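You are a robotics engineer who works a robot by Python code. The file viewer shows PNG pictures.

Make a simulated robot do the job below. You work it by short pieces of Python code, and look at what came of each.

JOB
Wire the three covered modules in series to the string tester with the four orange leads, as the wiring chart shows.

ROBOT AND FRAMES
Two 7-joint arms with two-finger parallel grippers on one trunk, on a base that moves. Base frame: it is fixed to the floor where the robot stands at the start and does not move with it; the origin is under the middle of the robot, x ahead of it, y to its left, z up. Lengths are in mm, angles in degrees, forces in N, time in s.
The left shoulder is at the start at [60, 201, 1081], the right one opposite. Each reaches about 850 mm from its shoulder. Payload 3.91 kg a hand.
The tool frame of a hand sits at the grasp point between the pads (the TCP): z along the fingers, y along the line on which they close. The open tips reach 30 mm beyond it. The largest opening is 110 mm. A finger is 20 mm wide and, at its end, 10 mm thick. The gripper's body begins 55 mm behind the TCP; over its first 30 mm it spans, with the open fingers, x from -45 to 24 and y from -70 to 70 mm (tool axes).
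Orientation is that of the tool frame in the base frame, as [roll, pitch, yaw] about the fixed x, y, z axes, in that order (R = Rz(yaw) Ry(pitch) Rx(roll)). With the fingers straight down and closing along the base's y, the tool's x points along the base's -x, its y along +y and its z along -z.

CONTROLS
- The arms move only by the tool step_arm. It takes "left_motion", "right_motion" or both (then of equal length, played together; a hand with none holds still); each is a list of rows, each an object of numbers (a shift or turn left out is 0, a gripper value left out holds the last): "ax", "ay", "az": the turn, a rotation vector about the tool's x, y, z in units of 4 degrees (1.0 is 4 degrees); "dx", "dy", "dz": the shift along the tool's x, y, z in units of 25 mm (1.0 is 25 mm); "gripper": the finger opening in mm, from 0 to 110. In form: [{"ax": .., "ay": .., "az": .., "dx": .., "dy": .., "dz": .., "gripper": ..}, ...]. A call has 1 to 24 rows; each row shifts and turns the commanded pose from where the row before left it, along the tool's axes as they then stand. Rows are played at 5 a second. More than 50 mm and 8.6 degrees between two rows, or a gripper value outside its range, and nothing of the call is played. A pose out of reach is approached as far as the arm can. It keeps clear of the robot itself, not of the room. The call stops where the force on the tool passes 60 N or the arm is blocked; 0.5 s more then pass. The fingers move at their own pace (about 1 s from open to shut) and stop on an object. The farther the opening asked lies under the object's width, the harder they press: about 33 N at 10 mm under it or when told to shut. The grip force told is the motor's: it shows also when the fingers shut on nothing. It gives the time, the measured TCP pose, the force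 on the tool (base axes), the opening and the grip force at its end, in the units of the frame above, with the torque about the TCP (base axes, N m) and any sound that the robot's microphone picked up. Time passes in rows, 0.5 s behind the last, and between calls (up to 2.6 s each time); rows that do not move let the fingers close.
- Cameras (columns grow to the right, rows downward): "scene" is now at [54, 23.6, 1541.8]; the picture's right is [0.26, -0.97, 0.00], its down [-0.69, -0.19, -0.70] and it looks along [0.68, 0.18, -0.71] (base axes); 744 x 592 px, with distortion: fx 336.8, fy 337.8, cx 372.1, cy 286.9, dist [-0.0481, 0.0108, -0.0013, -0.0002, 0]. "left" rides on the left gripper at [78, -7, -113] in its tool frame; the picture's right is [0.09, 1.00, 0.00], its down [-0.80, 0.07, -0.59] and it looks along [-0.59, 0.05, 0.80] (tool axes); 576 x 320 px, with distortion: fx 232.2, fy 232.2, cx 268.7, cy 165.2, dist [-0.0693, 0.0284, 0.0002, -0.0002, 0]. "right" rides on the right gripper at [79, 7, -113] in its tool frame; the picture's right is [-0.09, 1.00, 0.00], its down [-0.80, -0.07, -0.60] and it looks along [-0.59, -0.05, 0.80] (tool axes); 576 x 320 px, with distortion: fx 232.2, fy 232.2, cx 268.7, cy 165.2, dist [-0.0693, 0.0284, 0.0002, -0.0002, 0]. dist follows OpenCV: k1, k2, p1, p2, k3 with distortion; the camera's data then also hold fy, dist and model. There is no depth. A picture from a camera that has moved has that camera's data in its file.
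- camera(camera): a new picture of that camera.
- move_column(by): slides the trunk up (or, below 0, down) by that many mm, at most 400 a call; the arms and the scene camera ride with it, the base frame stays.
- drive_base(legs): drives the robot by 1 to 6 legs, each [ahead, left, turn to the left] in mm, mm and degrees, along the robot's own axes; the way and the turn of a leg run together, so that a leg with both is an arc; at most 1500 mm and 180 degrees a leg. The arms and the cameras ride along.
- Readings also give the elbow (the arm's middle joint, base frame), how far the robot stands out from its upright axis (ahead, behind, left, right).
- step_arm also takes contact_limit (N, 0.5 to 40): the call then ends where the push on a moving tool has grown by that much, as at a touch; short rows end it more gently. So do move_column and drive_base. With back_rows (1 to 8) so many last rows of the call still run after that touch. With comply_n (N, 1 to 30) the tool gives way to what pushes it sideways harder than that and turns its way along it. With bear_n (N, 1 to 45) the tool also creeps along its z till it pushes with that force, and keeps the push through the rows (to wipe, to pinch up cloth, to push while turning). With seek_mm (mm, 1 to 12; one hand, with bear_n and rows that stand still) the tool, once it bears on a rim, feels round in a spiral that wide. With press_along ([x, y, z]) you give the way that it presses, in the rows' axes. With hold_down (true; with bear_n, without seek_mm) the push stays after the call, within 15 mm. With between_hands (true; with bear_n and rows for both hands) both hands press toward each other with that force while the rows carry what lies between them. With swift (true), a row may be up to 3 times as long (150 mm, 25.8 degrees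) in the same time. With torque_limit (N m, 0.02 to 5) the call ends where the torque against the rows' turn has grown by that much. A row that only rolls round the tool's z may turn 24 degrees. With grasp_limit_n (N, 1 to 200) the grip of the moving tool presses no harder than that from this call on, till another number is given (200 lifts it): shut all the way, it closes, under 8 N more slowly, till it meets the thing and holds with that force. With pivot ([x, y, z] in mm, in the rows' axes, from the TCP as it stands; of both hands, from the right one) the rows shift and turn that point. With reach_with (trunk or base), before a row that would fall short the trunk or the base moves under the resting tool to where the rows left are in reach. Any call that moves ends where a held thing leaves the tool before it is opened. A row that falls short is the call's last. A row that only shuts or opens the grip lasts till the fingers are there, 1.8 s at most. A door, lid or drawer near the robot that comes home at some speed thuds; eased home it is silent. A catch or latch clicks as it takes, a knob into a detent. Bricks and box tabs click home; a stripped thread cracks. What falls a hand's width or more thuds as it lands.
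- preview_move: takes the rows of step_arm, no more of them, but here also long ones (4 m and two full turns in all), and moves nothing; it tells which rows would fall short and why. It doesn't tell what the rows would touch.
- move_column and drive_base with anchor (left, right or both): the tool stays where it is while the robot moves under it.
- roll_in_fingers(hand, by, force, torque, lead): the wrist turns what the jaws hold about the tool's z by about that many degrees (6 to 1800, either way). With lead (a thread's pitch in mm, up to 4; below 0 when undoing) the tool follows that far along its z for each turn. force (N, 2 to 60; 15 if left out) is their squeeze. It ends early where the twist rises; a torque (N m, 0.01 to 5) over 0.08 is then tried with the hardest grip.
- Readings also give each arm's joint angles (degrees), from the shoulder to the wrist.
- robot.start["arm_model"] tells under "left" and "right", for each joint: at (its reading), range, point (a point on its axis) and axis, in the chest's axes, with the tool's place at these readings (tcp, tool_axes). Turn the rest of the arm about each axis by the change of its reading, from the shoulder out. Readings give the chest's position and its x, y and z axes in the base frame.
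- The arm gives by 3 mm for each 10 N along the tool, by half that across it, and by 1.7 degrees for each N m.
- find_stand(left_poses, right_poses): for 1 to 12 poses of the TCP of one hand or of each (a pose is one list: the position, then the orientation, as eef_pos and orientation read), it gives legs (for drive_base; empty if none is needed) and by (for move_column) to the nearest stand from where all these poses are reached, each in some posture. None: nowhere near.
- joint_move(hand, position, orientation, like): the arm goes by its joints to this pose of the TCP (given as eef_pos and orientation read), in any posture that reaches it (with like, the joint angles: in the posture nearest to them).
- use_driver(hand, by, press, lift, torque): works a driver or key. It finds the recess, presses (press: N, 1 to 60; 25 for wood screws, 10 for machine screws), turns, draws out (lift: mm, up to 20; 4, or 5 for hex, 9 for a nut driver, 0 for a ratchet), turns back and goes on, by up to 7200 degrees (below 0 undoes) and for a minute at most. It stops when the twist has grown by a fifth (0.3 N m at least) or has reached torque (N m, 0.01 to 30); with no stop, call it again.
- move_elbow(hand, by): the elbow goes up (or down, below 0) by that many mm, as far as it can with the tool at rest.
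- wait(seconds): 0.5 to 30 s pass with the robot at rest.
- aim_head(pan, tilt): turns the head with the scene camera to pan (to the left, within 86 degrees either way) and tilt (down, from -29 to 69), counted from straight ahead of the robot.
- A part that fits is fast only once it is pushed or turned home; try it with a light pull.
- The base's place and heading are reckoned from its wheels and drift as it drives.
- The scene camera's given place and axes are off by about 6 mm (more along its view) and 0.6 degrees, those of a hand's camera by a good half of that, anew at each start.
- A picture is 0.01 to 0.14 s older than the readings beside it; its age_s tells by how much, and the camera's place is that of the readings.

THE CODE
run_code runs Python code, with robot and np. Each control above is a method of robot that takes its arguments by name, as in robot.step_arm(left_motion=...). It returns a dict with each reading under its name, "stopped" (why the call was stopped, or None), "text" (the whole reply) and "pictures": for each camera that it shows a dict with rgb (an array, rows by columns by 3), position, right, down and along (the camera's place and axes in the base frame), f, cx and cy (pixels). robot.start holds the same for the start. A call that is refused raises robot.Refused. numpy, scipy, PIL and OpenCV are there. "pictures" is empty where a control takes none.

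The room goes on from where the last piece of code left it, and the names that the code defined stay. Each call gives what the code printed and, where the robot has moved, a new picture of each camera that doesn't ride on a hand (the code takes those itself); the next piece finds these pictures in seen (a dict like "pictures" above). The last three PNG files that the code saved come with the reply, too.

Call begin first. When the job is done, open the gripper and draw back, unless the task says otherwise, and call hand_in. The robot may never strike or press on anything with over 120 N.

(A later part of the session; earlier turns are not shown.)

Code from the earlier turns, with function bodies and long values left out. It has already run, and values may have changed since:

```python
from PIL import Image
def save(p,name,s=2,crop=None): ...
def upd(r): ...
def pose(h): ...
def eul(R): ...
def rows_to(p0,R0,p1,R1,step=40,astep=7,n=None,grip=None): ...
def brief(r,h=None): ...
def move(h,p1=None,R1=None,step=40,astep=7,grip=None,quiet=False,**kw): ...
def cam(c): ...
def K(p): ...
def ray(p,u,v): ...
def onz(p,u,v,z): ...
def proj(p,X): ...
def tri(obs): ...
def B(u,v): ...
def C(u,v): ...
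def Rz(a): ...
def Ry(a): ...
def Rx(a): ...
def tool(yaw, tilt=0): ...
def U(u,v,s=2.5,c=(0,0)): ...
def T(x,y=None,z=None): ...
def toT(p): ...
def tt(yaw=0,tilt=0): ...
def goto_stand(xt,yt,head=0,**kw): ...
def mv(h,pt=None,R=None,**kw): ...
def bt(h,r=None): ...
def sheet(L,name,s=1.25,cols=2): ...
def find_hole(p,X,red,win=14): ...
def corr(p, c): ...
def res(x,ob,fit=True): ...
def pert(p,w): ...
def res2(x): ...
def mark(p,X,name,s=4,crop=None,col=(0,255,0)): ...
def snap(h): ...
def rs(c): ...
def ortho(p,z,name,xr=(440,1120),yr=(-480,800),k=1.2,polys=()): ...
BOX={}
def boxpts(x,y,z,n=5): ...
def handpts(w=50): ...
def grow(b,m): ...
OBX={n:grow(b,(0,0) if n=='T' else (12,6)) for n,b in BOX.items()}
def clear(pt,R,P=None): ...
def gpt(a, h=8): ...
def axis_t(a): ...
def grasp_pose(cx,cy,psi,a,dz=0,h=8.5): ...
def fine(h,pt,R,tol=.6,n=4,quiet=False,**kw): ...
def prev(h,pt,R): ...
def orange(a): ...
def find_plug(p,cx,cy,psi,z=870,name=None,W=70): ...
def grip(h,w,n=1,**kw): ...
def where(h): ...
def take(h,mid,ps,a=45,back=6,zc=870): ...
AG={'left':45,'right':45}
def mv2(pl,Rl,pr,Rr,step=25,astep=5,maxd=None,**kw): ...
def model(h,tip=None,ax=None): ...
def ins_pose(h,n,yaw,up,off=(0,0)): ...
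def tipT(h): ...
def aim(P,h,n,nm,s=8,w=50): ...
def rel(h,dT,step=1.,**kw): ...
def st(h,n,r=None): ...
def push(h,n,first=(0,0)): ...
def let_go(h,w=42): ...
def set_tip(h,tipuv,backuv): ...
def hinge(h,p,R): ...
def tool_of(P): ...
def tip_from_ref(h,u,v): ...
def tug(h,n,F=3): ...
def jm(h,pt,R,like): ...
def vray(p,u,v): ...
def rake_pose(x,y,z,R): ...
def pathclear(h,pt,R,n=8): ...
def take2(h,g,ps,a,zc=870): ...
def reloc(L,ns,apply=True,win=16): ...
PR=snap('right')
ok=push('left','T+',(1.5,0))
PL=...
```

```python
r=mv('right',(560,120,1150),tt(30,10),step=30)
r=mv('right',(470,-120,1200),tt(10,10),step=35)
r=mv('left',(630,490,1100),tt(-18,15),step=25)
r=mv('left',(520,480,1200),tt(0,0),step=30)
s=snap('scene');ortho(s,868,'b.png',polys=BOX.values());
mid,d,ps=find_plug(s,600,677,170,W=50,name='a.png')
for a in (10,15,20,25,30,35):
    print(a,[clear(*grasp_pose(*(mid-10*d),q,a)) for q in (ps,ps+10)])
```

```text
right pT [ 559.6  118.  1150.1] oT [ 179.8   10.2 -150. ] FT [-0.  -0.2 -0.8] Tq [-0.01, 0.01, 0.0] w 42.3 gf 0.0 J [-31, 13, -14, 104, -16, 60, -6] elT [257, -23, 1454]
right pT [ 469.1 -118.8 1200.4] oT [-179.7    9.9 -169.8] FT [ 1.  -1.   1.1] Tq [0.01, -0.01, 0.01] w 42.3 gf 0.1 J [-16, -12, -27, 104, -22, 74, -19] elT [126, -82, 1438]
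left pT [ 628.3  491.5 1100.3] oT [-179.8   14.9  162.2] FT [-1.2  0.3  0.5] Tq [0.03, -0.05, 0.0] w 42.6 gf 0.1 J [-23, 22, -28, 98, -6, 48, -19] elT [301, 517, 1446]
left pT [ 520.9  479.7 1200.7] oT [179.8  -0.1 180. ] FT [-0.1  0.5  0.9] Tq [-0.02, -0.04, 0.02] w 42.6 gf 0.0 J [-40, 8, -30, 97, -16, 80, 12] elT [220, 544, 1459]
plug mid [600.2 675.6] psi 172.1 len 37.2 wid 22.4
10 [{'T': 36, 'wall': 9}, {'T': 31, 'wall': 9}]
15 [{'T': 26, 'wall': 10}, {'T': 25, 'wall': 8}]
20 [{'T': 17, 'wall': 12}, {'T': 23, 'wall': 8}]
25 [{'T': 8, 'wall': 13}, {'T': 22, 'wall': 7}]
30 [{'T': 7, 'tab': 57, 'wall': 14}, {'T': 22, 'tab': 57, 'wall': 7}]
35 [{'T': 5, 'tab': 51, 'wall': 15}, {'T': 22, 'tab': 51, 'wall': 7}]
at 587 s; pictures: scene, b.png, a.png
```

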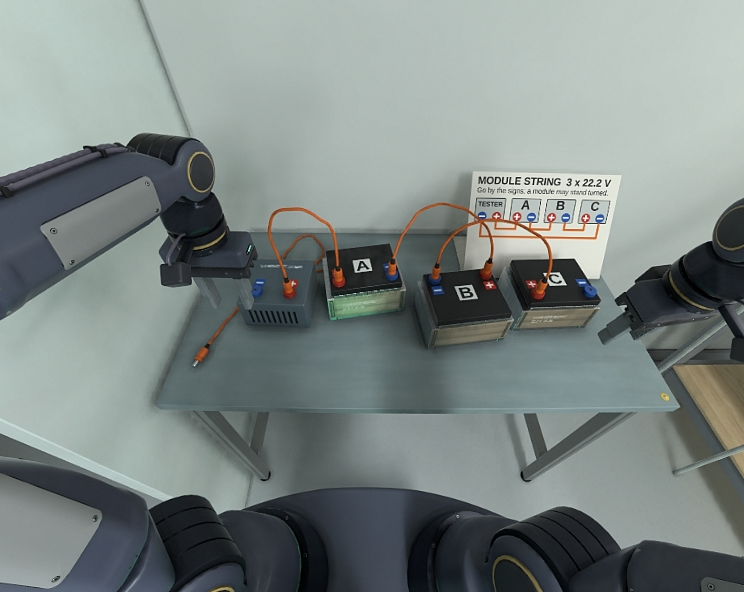

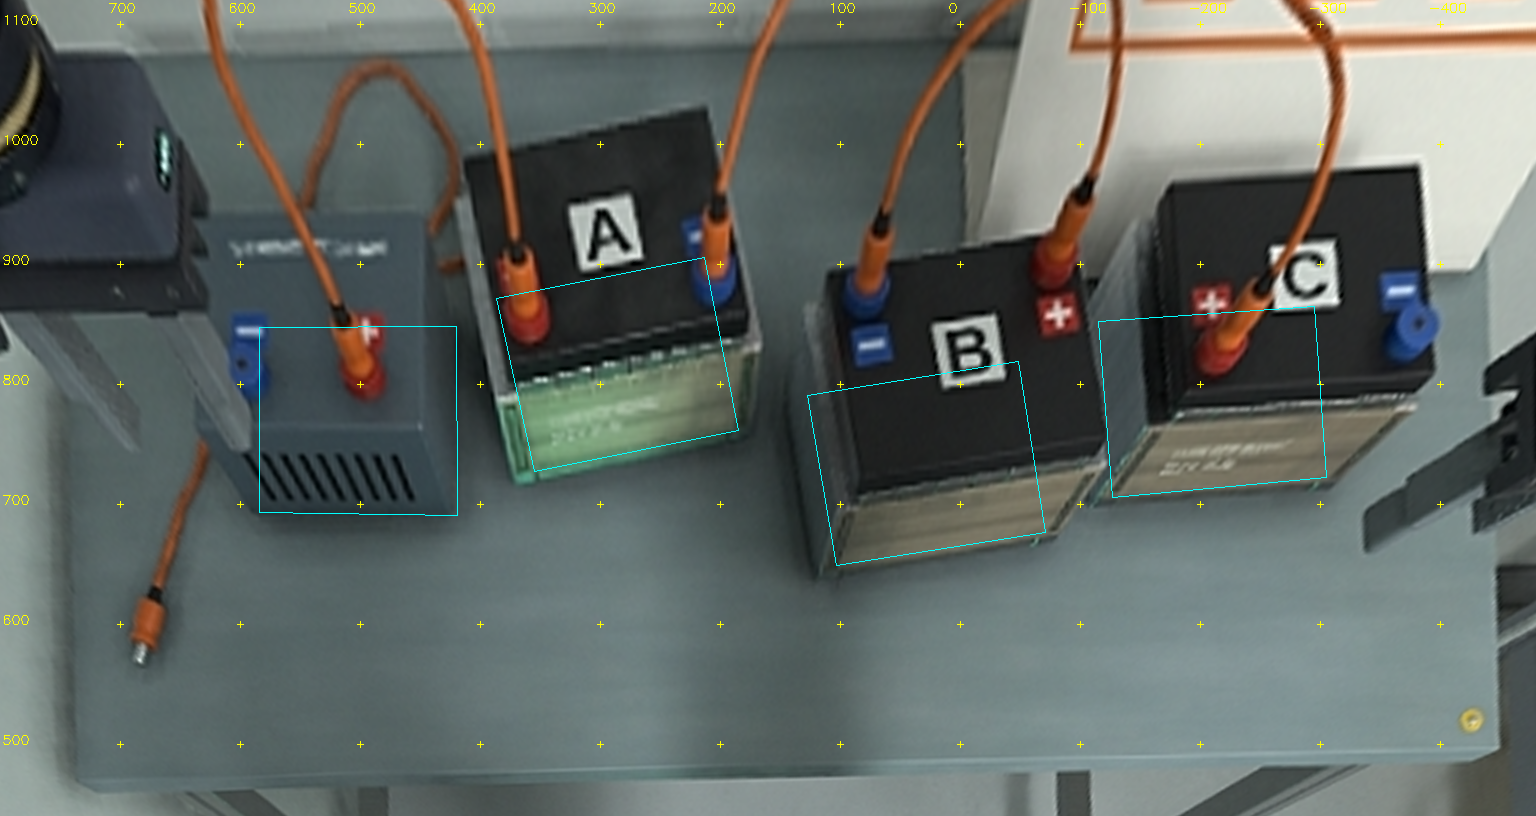

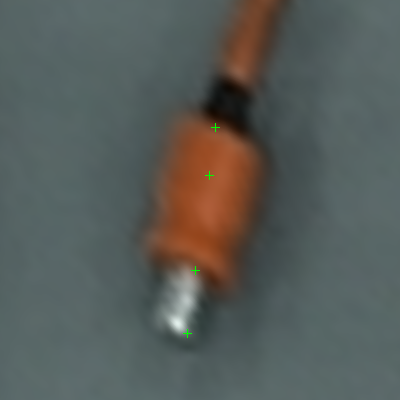

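```python
YW=760
for n in OBX:
    c_,e1,e2,l1,l2,z_=OBX[n];OBX[n]=(c_+[0,4],e1,e2,l1,l2,z_)
AG['left']=15
g=mid-12*d;pt,R=grasp_pose(*g,168,15,75);w=(590,620,1080)
print(pathclear('left',w,R))
r=mv('left',w,R,step=30,grip=40);print(pathclear('left',pt,R))
r=mv('left',pt,R,step=12,contact_limit=5);fine('left',pt,R,tol=1.2,n=2)
P=snap('left');mid,d,ps=find_plug(P,*mid,ps,name='b.png',W=50);mark(P,[T(*g,870)],'c.png',2.5)
print(clear(*grasp_pose(*(mid-12*d),ps,15)))
```

```text
{}
left pT [ 590.4  619.8 1079.1] oT [-179.8  -14.9  168. ] FT [-0.   0.3 -0.2] Tq [0.0, -0.03, -0.02] w 40.4 gf 0.0 J [-10, 34, -33, 79, -9, 78, -28] elT [370, 525, 1411]
{'wall': 14}
left pT [608.3 673.4 967.1] oT [-179.8  -14.9  168. ] FT [ 0.1 -0.3  0.7] Tq [0.01, -0.02, -0.04] w 40.4 gf 0.1 J [3, 47, -32, 74, -5, 67, -34] elT [434, 550, 1344]
left pT [612.1 674.4 967.4] oT [-179.7  -14.9  168.1] FT [ 0.1  0.3 -0.1] Tq [0.0, 0.02, 0.0] w 40.4 gf 0.2 J [3, 47, -32, 74, -5, 67, -34] elT [436, 548, 1346]
plug mid [599.4 674.7] psi 166.1 len 34.4 wid 17.8
{'T': 31, 'wall': 16}
at 596 s; pictures: scene, b.png, c.png
```

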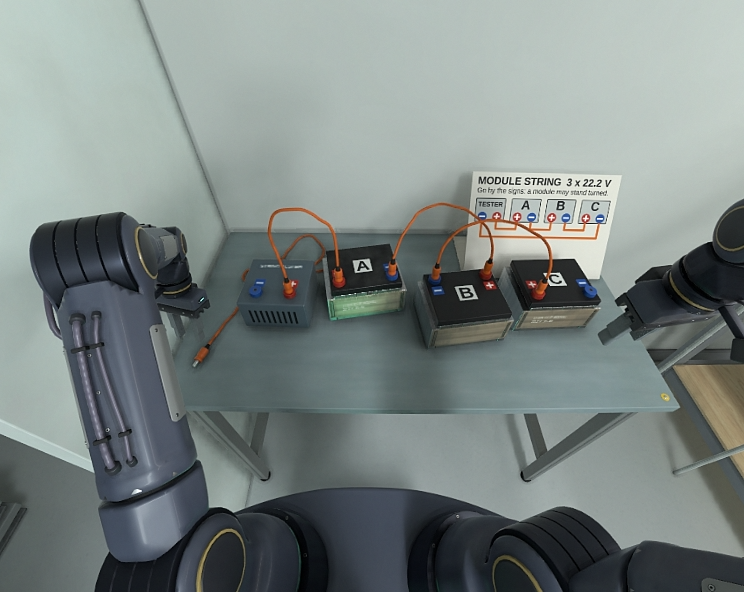

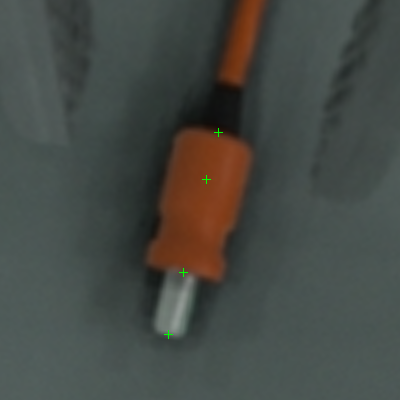

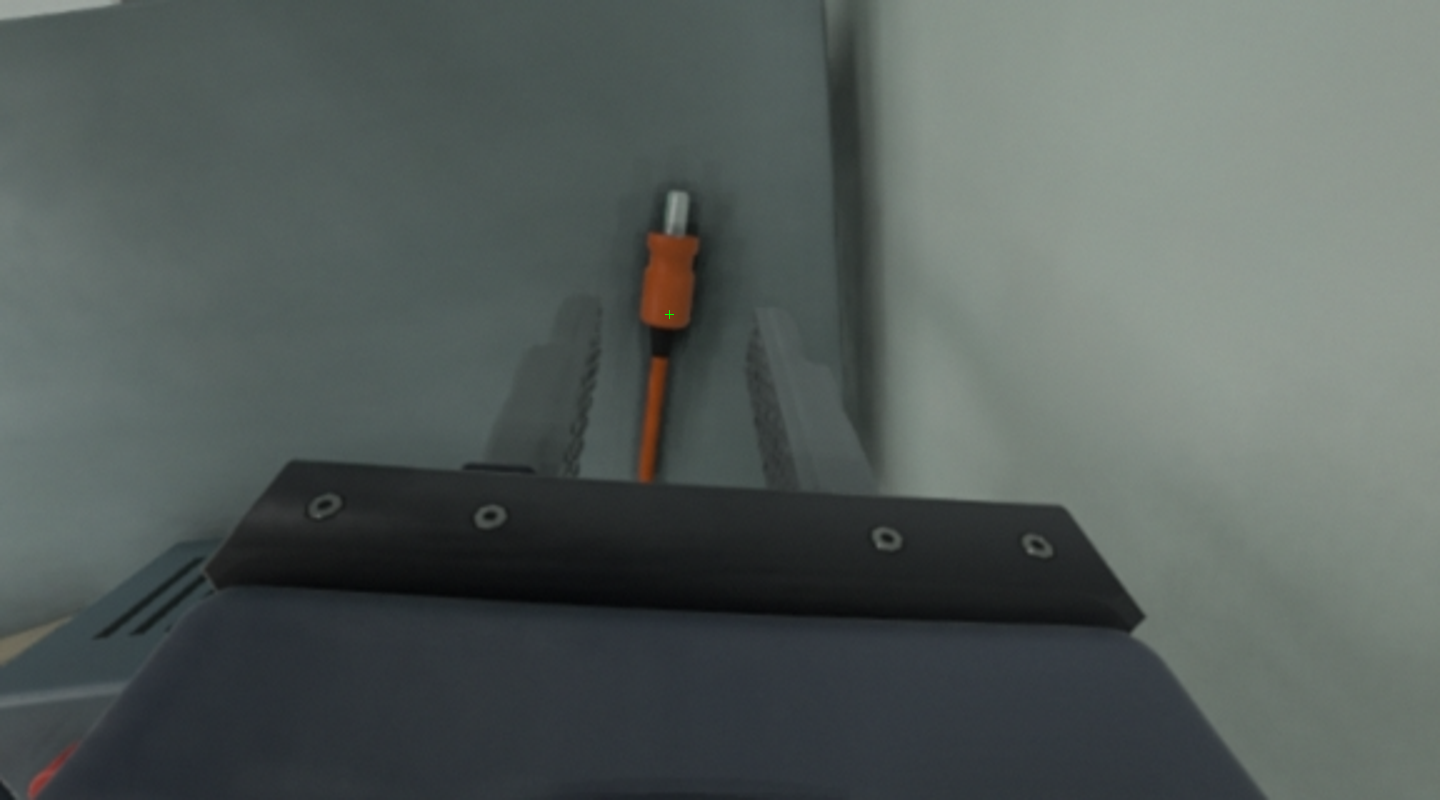

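```python
P=take2('left',mid-14*d,166,15)
if P is not None:
    for w,R in (((560,660,925),tt(-5,-15)),((500,630,925),tt(25,-15)),((480,540,925),tt(55,-15))):
        print(pathclear('left',w,R))
        r=mv('left',w,R,step=10,astep=4,contact_limit=5)
        if r['stopped']:break
    s=snap('scene');ortho(s,866,'b.png',polys=BOX.values());
```

```text
clear {'T': 29, 'wall': 17}
left pT [609.  672.2 907. ] oT [179.7 -14.8 166.3] FT [ 1.1 -0.3 -0.5] Tq [0.02, 0.03, 0.03] w 40.4 gf 0.0 J [5, 53, -30, 75, -5, 59, -35] elT [456, 551, 1317]
left pT [611.4 672.  891.3] oT [-179.8  -15.   166. ] FT [0.8 0.7 0.3] Tq [0.0, 0.02, -0.01] w 40.4 gf 0.1 J [6, 55, -29, 74, -4, 58, -35] elT [462, 556, 1306]
STOPPED stopped in row 8 (left hand): the force on the tool changed by as much as was asked; the commanded pose now lies on the row's line, as far along as the tool got
corner z 859.9
left pT [611.3 672.3 893.2] oT [-179.7  -15.   166. ] FT [ 0.3 -0.1 -1. ] Tq [0.04, 0.03, 0.01] w 17.5 gf 32.4 J [6, 55, -29, 74, -4, 58, -35] elT [458, 553, 1305]
left pT [611.3 672.3 893.2] oT [-179.7  -15.   166. ] FT [-0.2 -0.1  1.3] Tq [0.0, 0.02, -0.03] w 17.5 gf 32.7 J [6, 55, -29, 74, -4, 58, -35] elT [458, 553, 1305]
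{'T': 29, 'wall': 16}
left pT [559.3 659.4 923.7] oT [-179.9  -14.9  175.1] FT [ 0.8  0.7 -0.6] Tq [0.02, 0.02, -0.04] w 17.3 gf 32.9 J [3, 46, -32, 88, -4, 56, -28] elT [426, 551, 1350]
{'wall': 29}
left pT [502.  629.9 925.1] oT [ 179.5  -14.9 -155.1] FT [ 0.4 -0.4 -0.1] Tq [0.03, 0.0, -0.03] w 17.3 gf 33.0 J [0, 40, -38, 102, 5, 50, -8] elT [399, 545, 1379]
{'wall': 32}
left pT [479.8 540.4 924.7] oT [-179.9  -15.3 -125. ] FT [ 0.5 -0.4 -0.8] Tq [0.01, -0.01, -0.01] w 17.3 gf 33.0 J [-10, 37, -39, 116, 18, 41, 17] elT [386, 516, 1400]
at 617 s; pictures: scene, a.png, b.png
```

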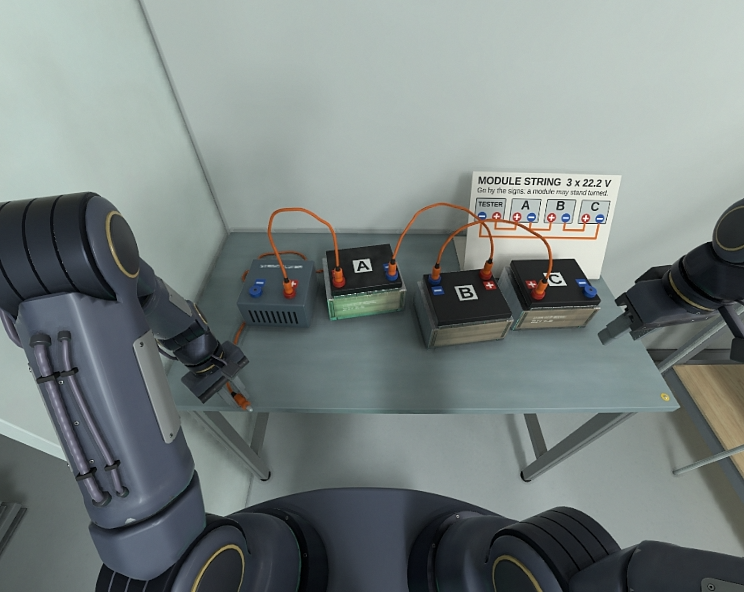

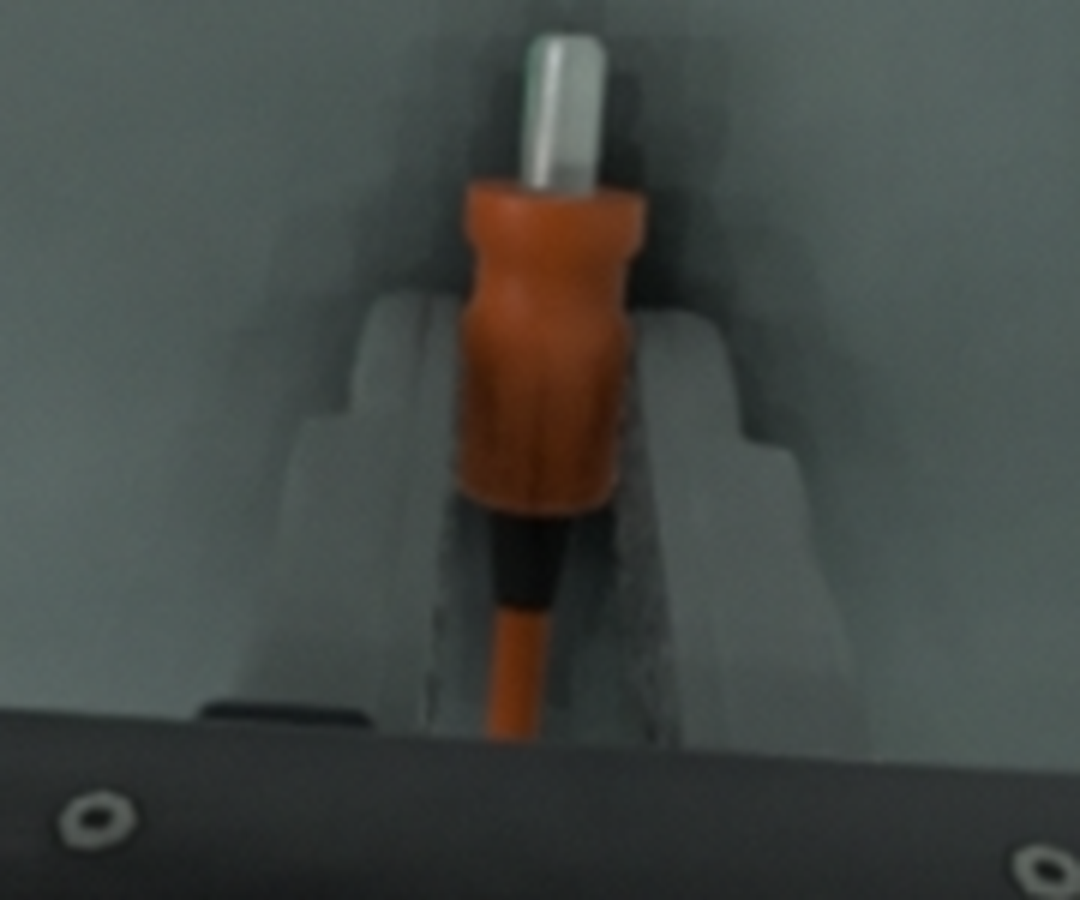

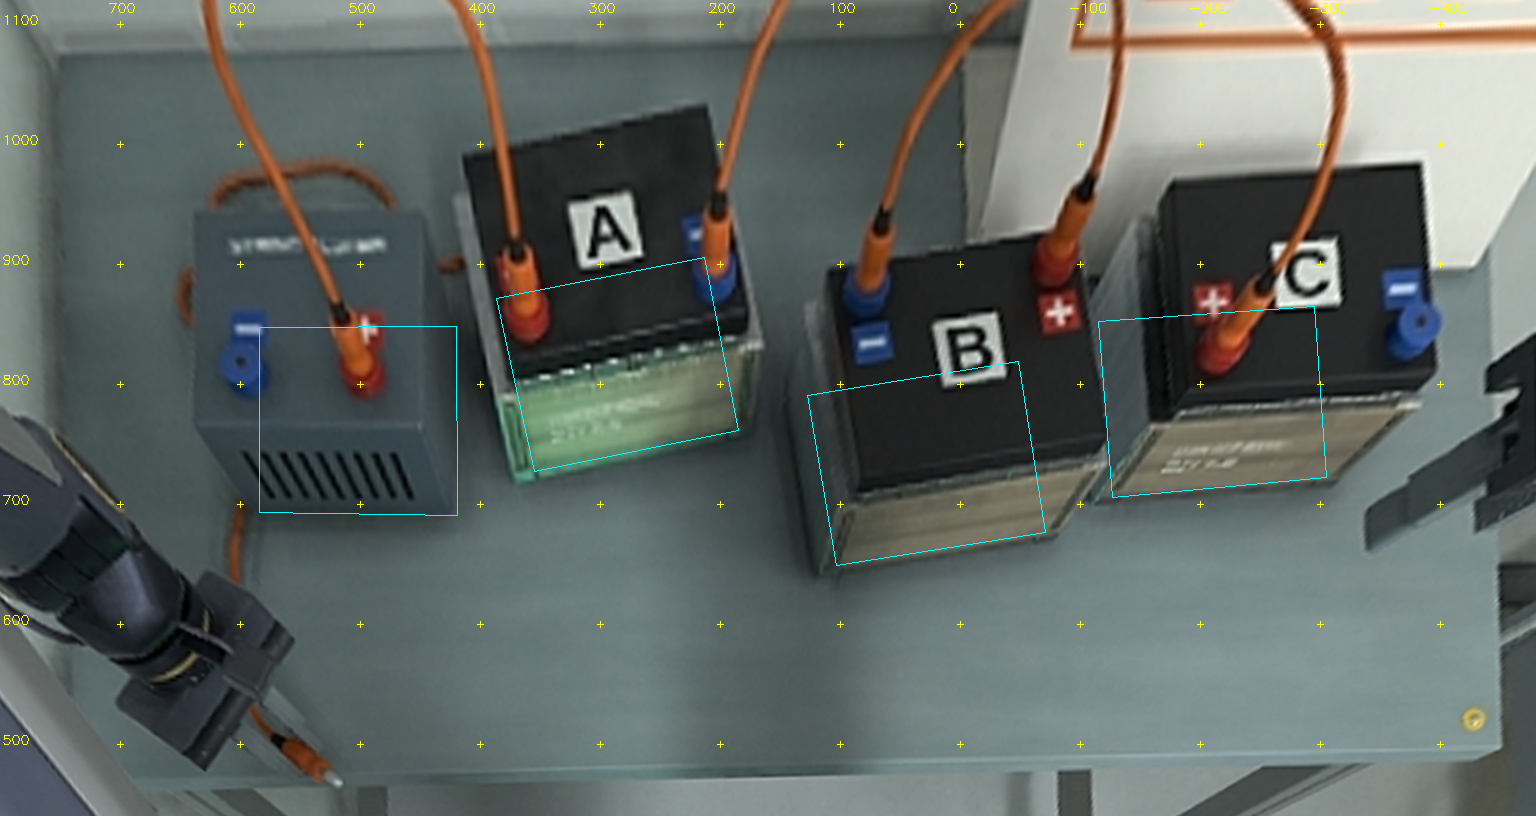

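```python
ims=[]
for w,R in (((500,400,925),tt(75,-15)),((510,260,925),tt(80,-15))):
    print(pathclear('left',w,R))
    r=mv('left',w,R,step=10,astep=4,contact_limit=4)
    s=snap('scene');ims.append(ortho(s,866,None,xr=(440,1120),yr=(100,800),k=1.1))
    if r['stopped']:break
Image.fromarray(np.hstack(ims)).save('b.png')
```

```text
{}
left pT [499.2 398.  925.8] oT [-179.9  -14.8 -104.7] FT [ 1.1 -0.1 -1. ] Tq [0.0, -0.04, -0.04] w 17.3 gf 33.1 J [-30, 42, -36, 120, 34, 32, 46] elT [385, 433, 1411]
{}
left pT [508.8 260.1 925.6] oT [-179.7  -15.  -100.3] FT [ 0.8  0.3 -0.4] Tq [-0.01, -0.03, -0.03] w 17.3 gf 32.9 J [-47, 52, -31, 113, 42, 31, 67] elT [370, 346, 1401]
at 629 s; pictures: scene, b.png
```

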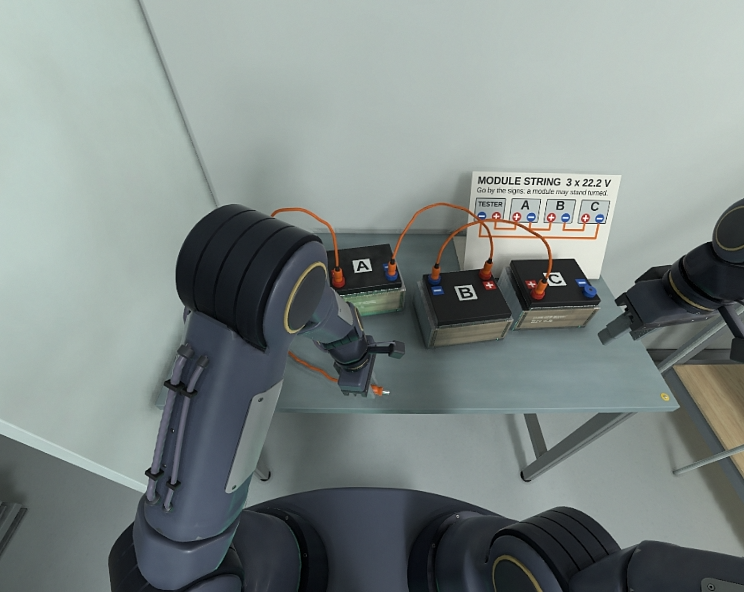

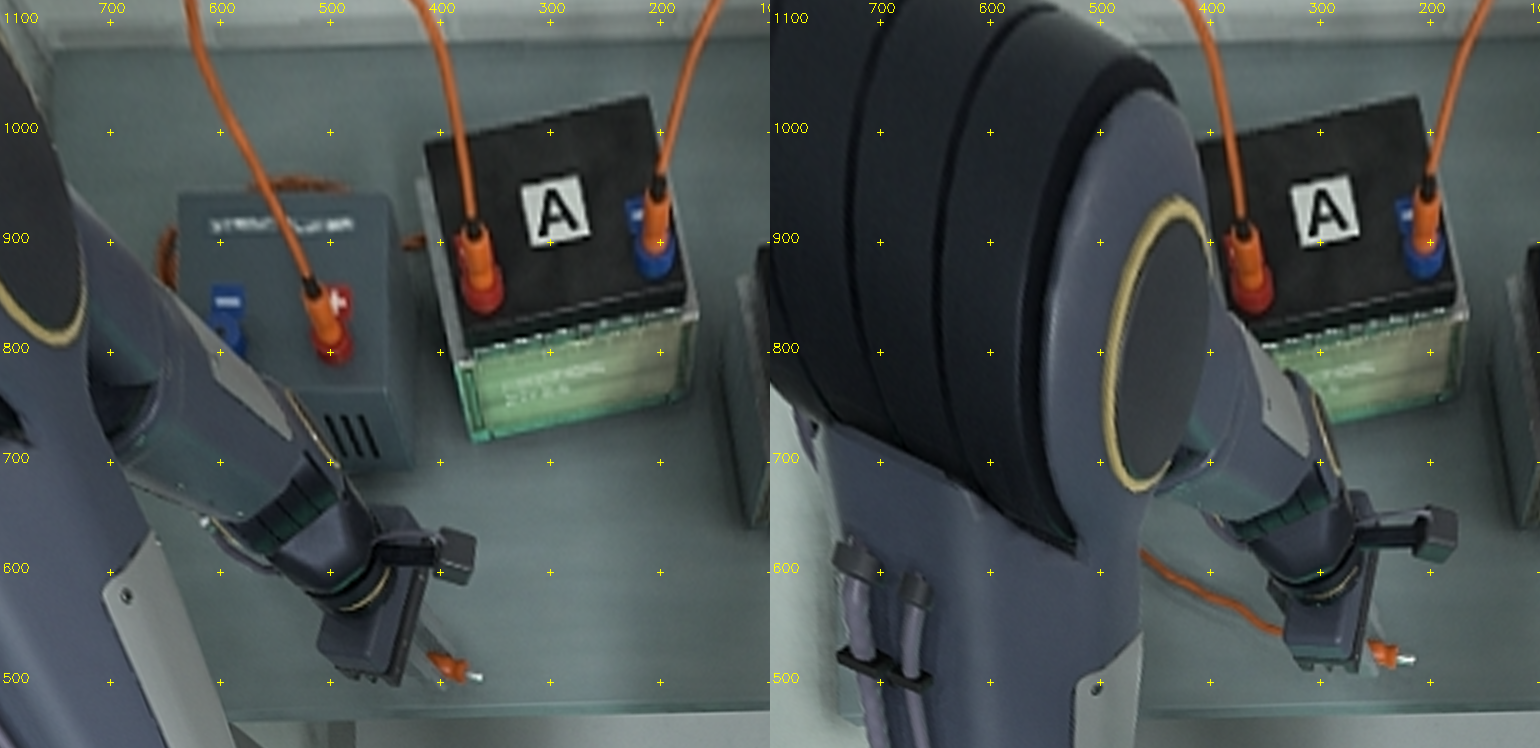

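```python
r=mv('left',(535,200,912),tt(85,-15),step=10,astep=4,contact_limit=4)
r=rel('left',(0,0,-24),step=1.5,contact_limit=2.5);bt('left')
grip('left',38);upd(robot.wait(seconds=.5))
r=rel('left',(0,0,110),step=15,contact_limit=6)
r=mv('left',(540,450,1150),tt(20,0),step=35)
r=mv('left',(700,640,1130),tt(-15,10),step=30,grip=100)
P=snap('left');save(P,'a.png',2.5)
s=snap('scene');ortho(s,866,'b.png',polys=BOX.values());
```

```text
left pT [536.7 201.3 911.8] oT [179.6 -14.9 -95.2] FT [-0.3  0.6  0.1] Tq [0.03, -0.0, -0.02] w 17.3 gf 33.0 J [-51, 61, -32, 102, 45, 35, 77] elT [371, 299, 1369]
left pT [535.1 200.4 892.8] oT [179.6 -14.9 -95.3] FT [ 0.7  0.2 -0.5] Tq [0.02, -0.01, -0.02] w 17.3 gf 33.0 J [-49, 63, -30, 102, 47, 32, 75] elT [387, 296, 1357]
STOPPED stopped in row 15 (left hand): the force on the tool changed by as much as was asked; the commanded pose now lies on the row's line, as far along as the tool got
left pT [536.8 201.9 893.1] oT [179.6 -14.9 -95.2] FT [-0.  -0.9 -0.6] Tq [0.03, 0.05, -0.01] w 38.0 gf 0.0 J [-49, 63, -30, 102, 46, 32, 75] elT [386, 296, 1358]
left pT [ 537.5  451.5 1150.5] oT [-179.8    0.2 -159.5] FT [-0.  -0.3 -0.5] Tq [0.0, -0.05, 0.04] w 38.0 gf 0.1 J [-53, 17, -48, 102, -8, 69, 28] elT [246, 492, 1465]
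left pT [ 701.1  639.2 1128.5] oT [-179.6    9.8  164.7] FT [-0.1 -0.2 -1. ] Tq [0.03, 0.0, 0.0] w 100.1 gf 0.1 J [-6, 36, -35, 63, 8, 70, -40] elT [383, 532, 1400]
at 647 s; pictures: scene, a.png, b.png
```

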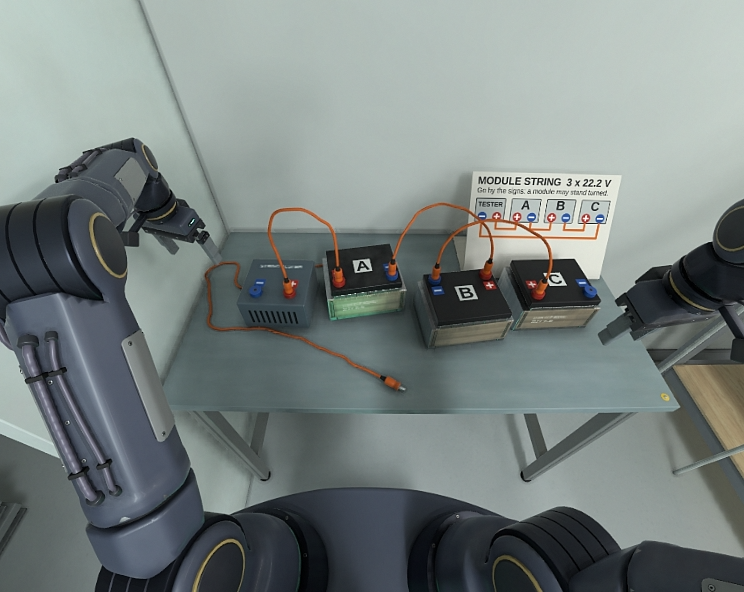

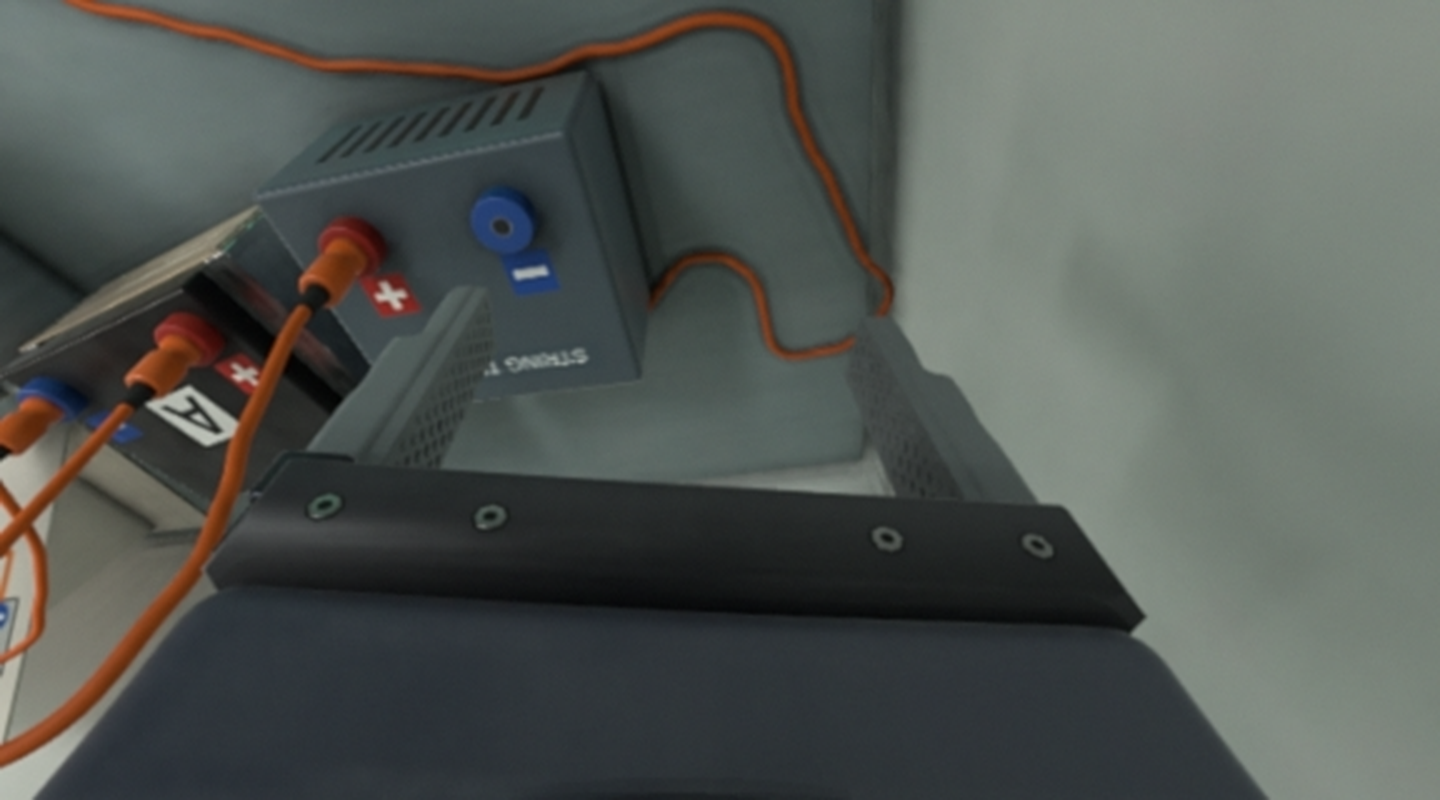

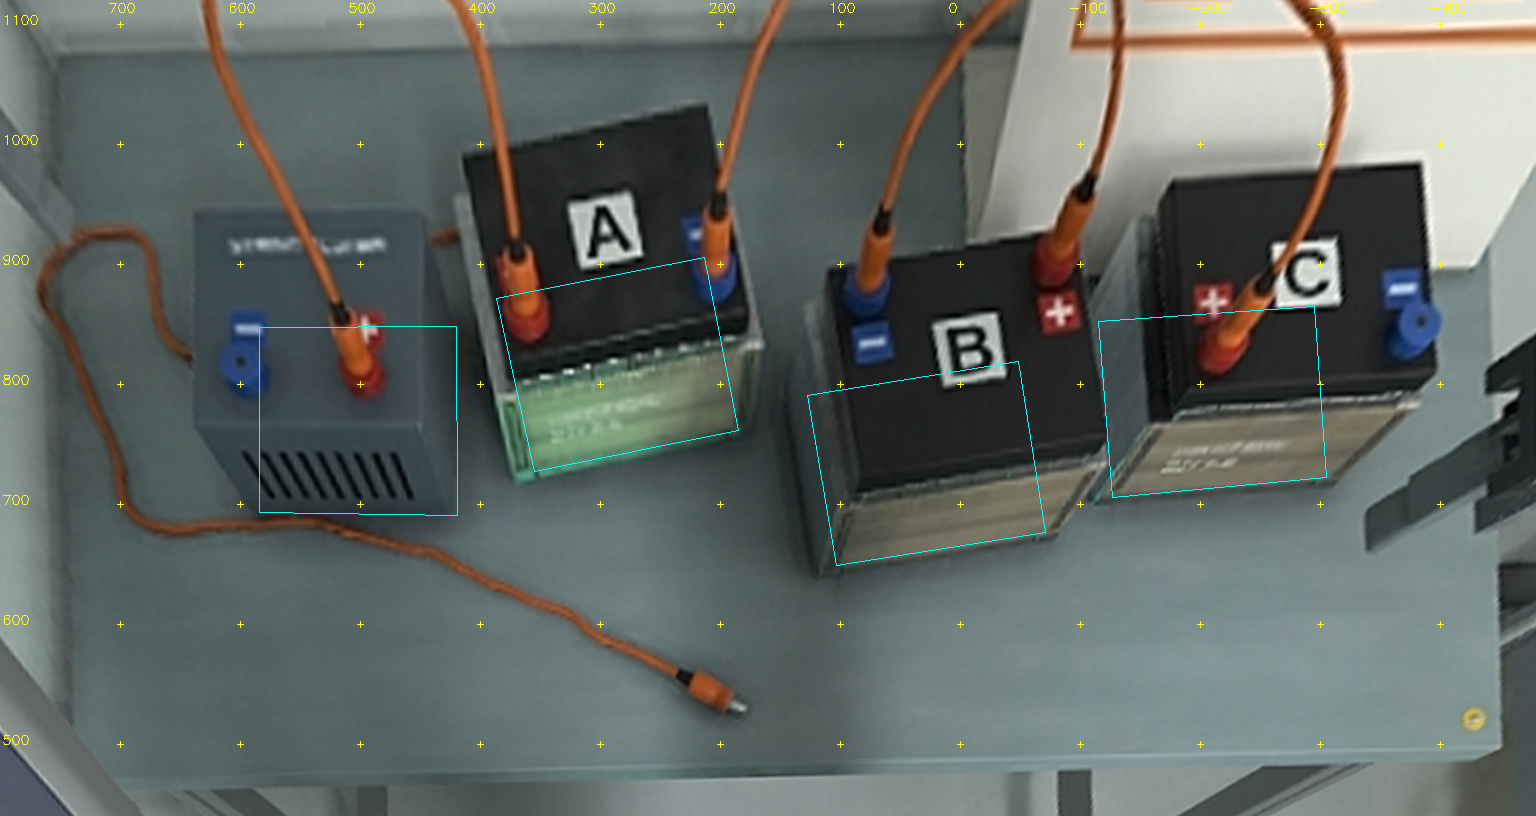

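```python
r=mv('left',(640,620,1200),tt(-10,10),step=30)
mid,d,ps=find_plug(s,542,209,-120,W=50)
AG['right']=40
g=mid-7*d;pt,R=grasp_pose(*g,ps,40,70);print(clear(pt,R),clear(*grasp_pose(*g,ps,40)))
r=mv('right',(540,120,1120),tt(40,-10),grip=44)
print(pathclear('right',pt,R));prev('right',pt,R)
r=mv('right',pt,R,step=25,astep=5);fine('right',pt,R,tol=1,n=2)
P=snap('right');mid,d,ps=find_plug(P,*mid,ps,name='b.png');mark(P,[T(*g,870)],'c.png',2.5);
```

```text
left pT [ 640.   618.8 1200. ] oT [179.6  10.3 170. ] FT [0.2 0.7 0.3] Tq [-0.01, -0.02, 0.01] w 100.1 gf 0.0 J [-18, 22, -39, 73, 0, 73, -29] elT [307, 526, 1443]
plug mid [543.  209.1] psi -120.1 len 34.3 wid 20.0
{} {'A': 56, 'tab': 44}
right pT [ 541.6  118.6 1119.2] oT [-179.9  -10.  -139.9] FT [-0.4 -0.4  0.8] Tq [-0.01, -0.01, -0.03] w 43.6 gf 0.3 J [-29, 24, -10, 98, -18, 76, -12] elT [310, 11, 1446]
{}
every row is in reach
right pT [551.7 225.9 961.9] oT [ 179.8  -39.9 -120.3] FT [-0.5 -1.2 -0.1] Tq [0.03, 0.0, -0.04] w 43.6 gf 0.0 J [-36, 67, -8, 76, -24, 88, -14] elT [440, 180, 1329]
right pT [552.9 225.4 960.8] oT [-179.9  -40.2 -120.2] FT [-0.1 -0.4 -0.9] Tq [0.03, 0.01, 0.01] w 43.6 gf 0.1 J [-36, 67, -8, 76, -24, 88, -14] elT [442, 180, 1322]
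plug mid [541.  207.2] psi -117.8 len 33.7 wid 17.8
at 655 s; pictures: scene, b.png, c.png
```

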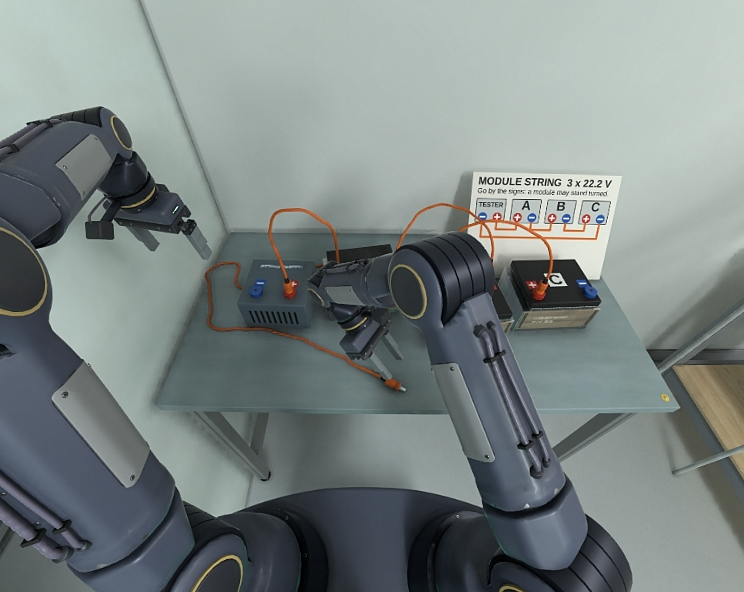

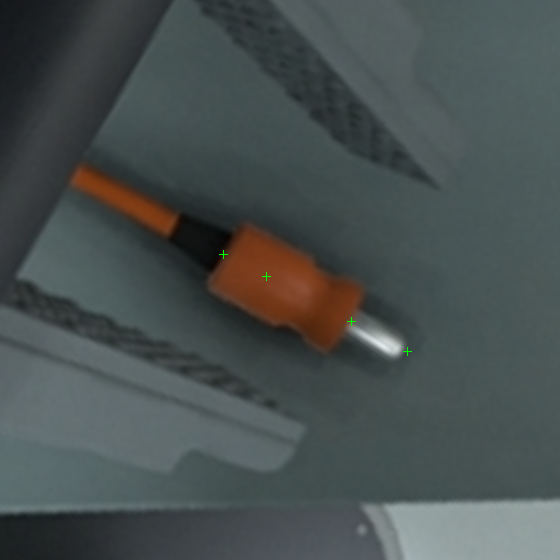

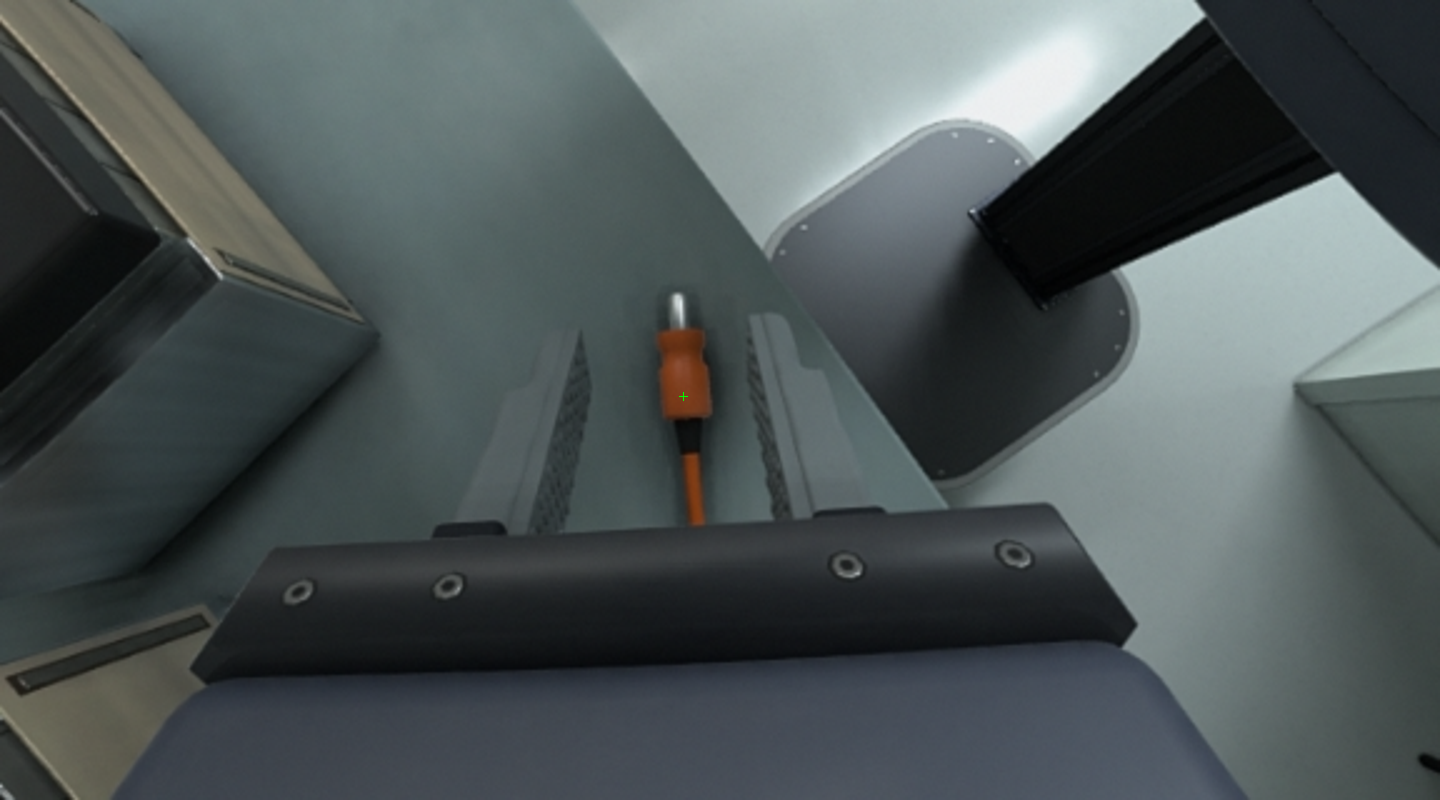

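```python
P=take('right',mid,ps,a=40,back=7)
if P is not None:
    ims=[]
    for w,R in (((530,190,930),tt(70,-35)),((510,0,935),tt(78,-30)),((510,-150,935),tt(80,-30))):
        print(pathclear('right',w,R))
        r=mv('right',w,R,step=10,astep=4,contact_limit=4)
        if r['stopped']:break
    s=snap('scene');ortho(s,866,'c.png',polys=BOX.values());
```

```text
clear {'tab': 44}
right pT [549.4 223.  905.8] oT [-180.   -40.3 -117.5] FT [ 0.1 -0.4  0.7] Tq [0.0, 0.0, -0.03] w 43.6 gf 0.1 J [-35, 73, -8, 76, -26, 81, -13] elT [454, 198, 1292]
plug mid [540.8 207.7] psi -117.9 len 34.3 wid 17.6
right pT [548.1 225.  889.7] oT [ 179.9  -39.9 -117.8] FT [ 0.4 -0.7  0.6] Tq [-0.02, 0.03, 0.02] w 43.6 gf 0.2 J [-35, 75, -8, 76, -26, 80, -12] elT [458, 196, 1284]
STOPPED stopped in row 8 (right hand): the force on the tool changed by as much as was asked; the commanded pose now lies on the row's line, as far along as the tool got
corner z 860.3
right pT [549.2 223.4 890.8] oT [ 179.9  -40.1 -117.7] FT [ 1.2 -0.4  2.3] Tq [-0.02, -0.02, 0.01] w 16.8 gf 33.4 J [-34, 75, -8, 75, -26, 80, -13] elT [460, 200, 1283]
right pT [549.1 223.4 890.8] oT [ 179.9  -40.1 -117.7] FT [ 1.4 -0.7  1.6] Tq [-0.0, -0.03, 0.02] w 16.8 gf 33.1 J [-34, 75, -8, 75, -26, 80, -13] elT [460, 200, 1283]
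{'tab': 43}
right pT [530.2 192.1 929.4] oT [ 179.9  -35.  -110.2] FT [-0.6  0.8 -0.2] Tq [0.0, 0.02, -0.03] w 16.8 gf 33.3 J [-36, 62, -8, 92, -30, 71, -16] elT [434, 164, 1343]
{'B': 35}
right pT [512.   -1.7 934. ] oT [-180.   -30.  -101.7] FT [0.1 0.3 0. ] Tq [-0.03, 0.0, 0.01] w 17.0 gf 32.4 J [-21, 43, -20, 117, -50, 48, -28] elT [406, 50, 1393]
{'B': 50}
right pT [ 509.  -149.   934.4] oT [-179.6  -29.9 -100. ] FT [-1.   0.7 -1.3] Tq [0.0, -0.04, 0.03] w 17.0 gf 32.9 J [-5, 37, -28, 116, -61, 38, -43] elT [393, -21, 1395]
at 686 s; pictures: scene, b.png, a.png, c.png
```

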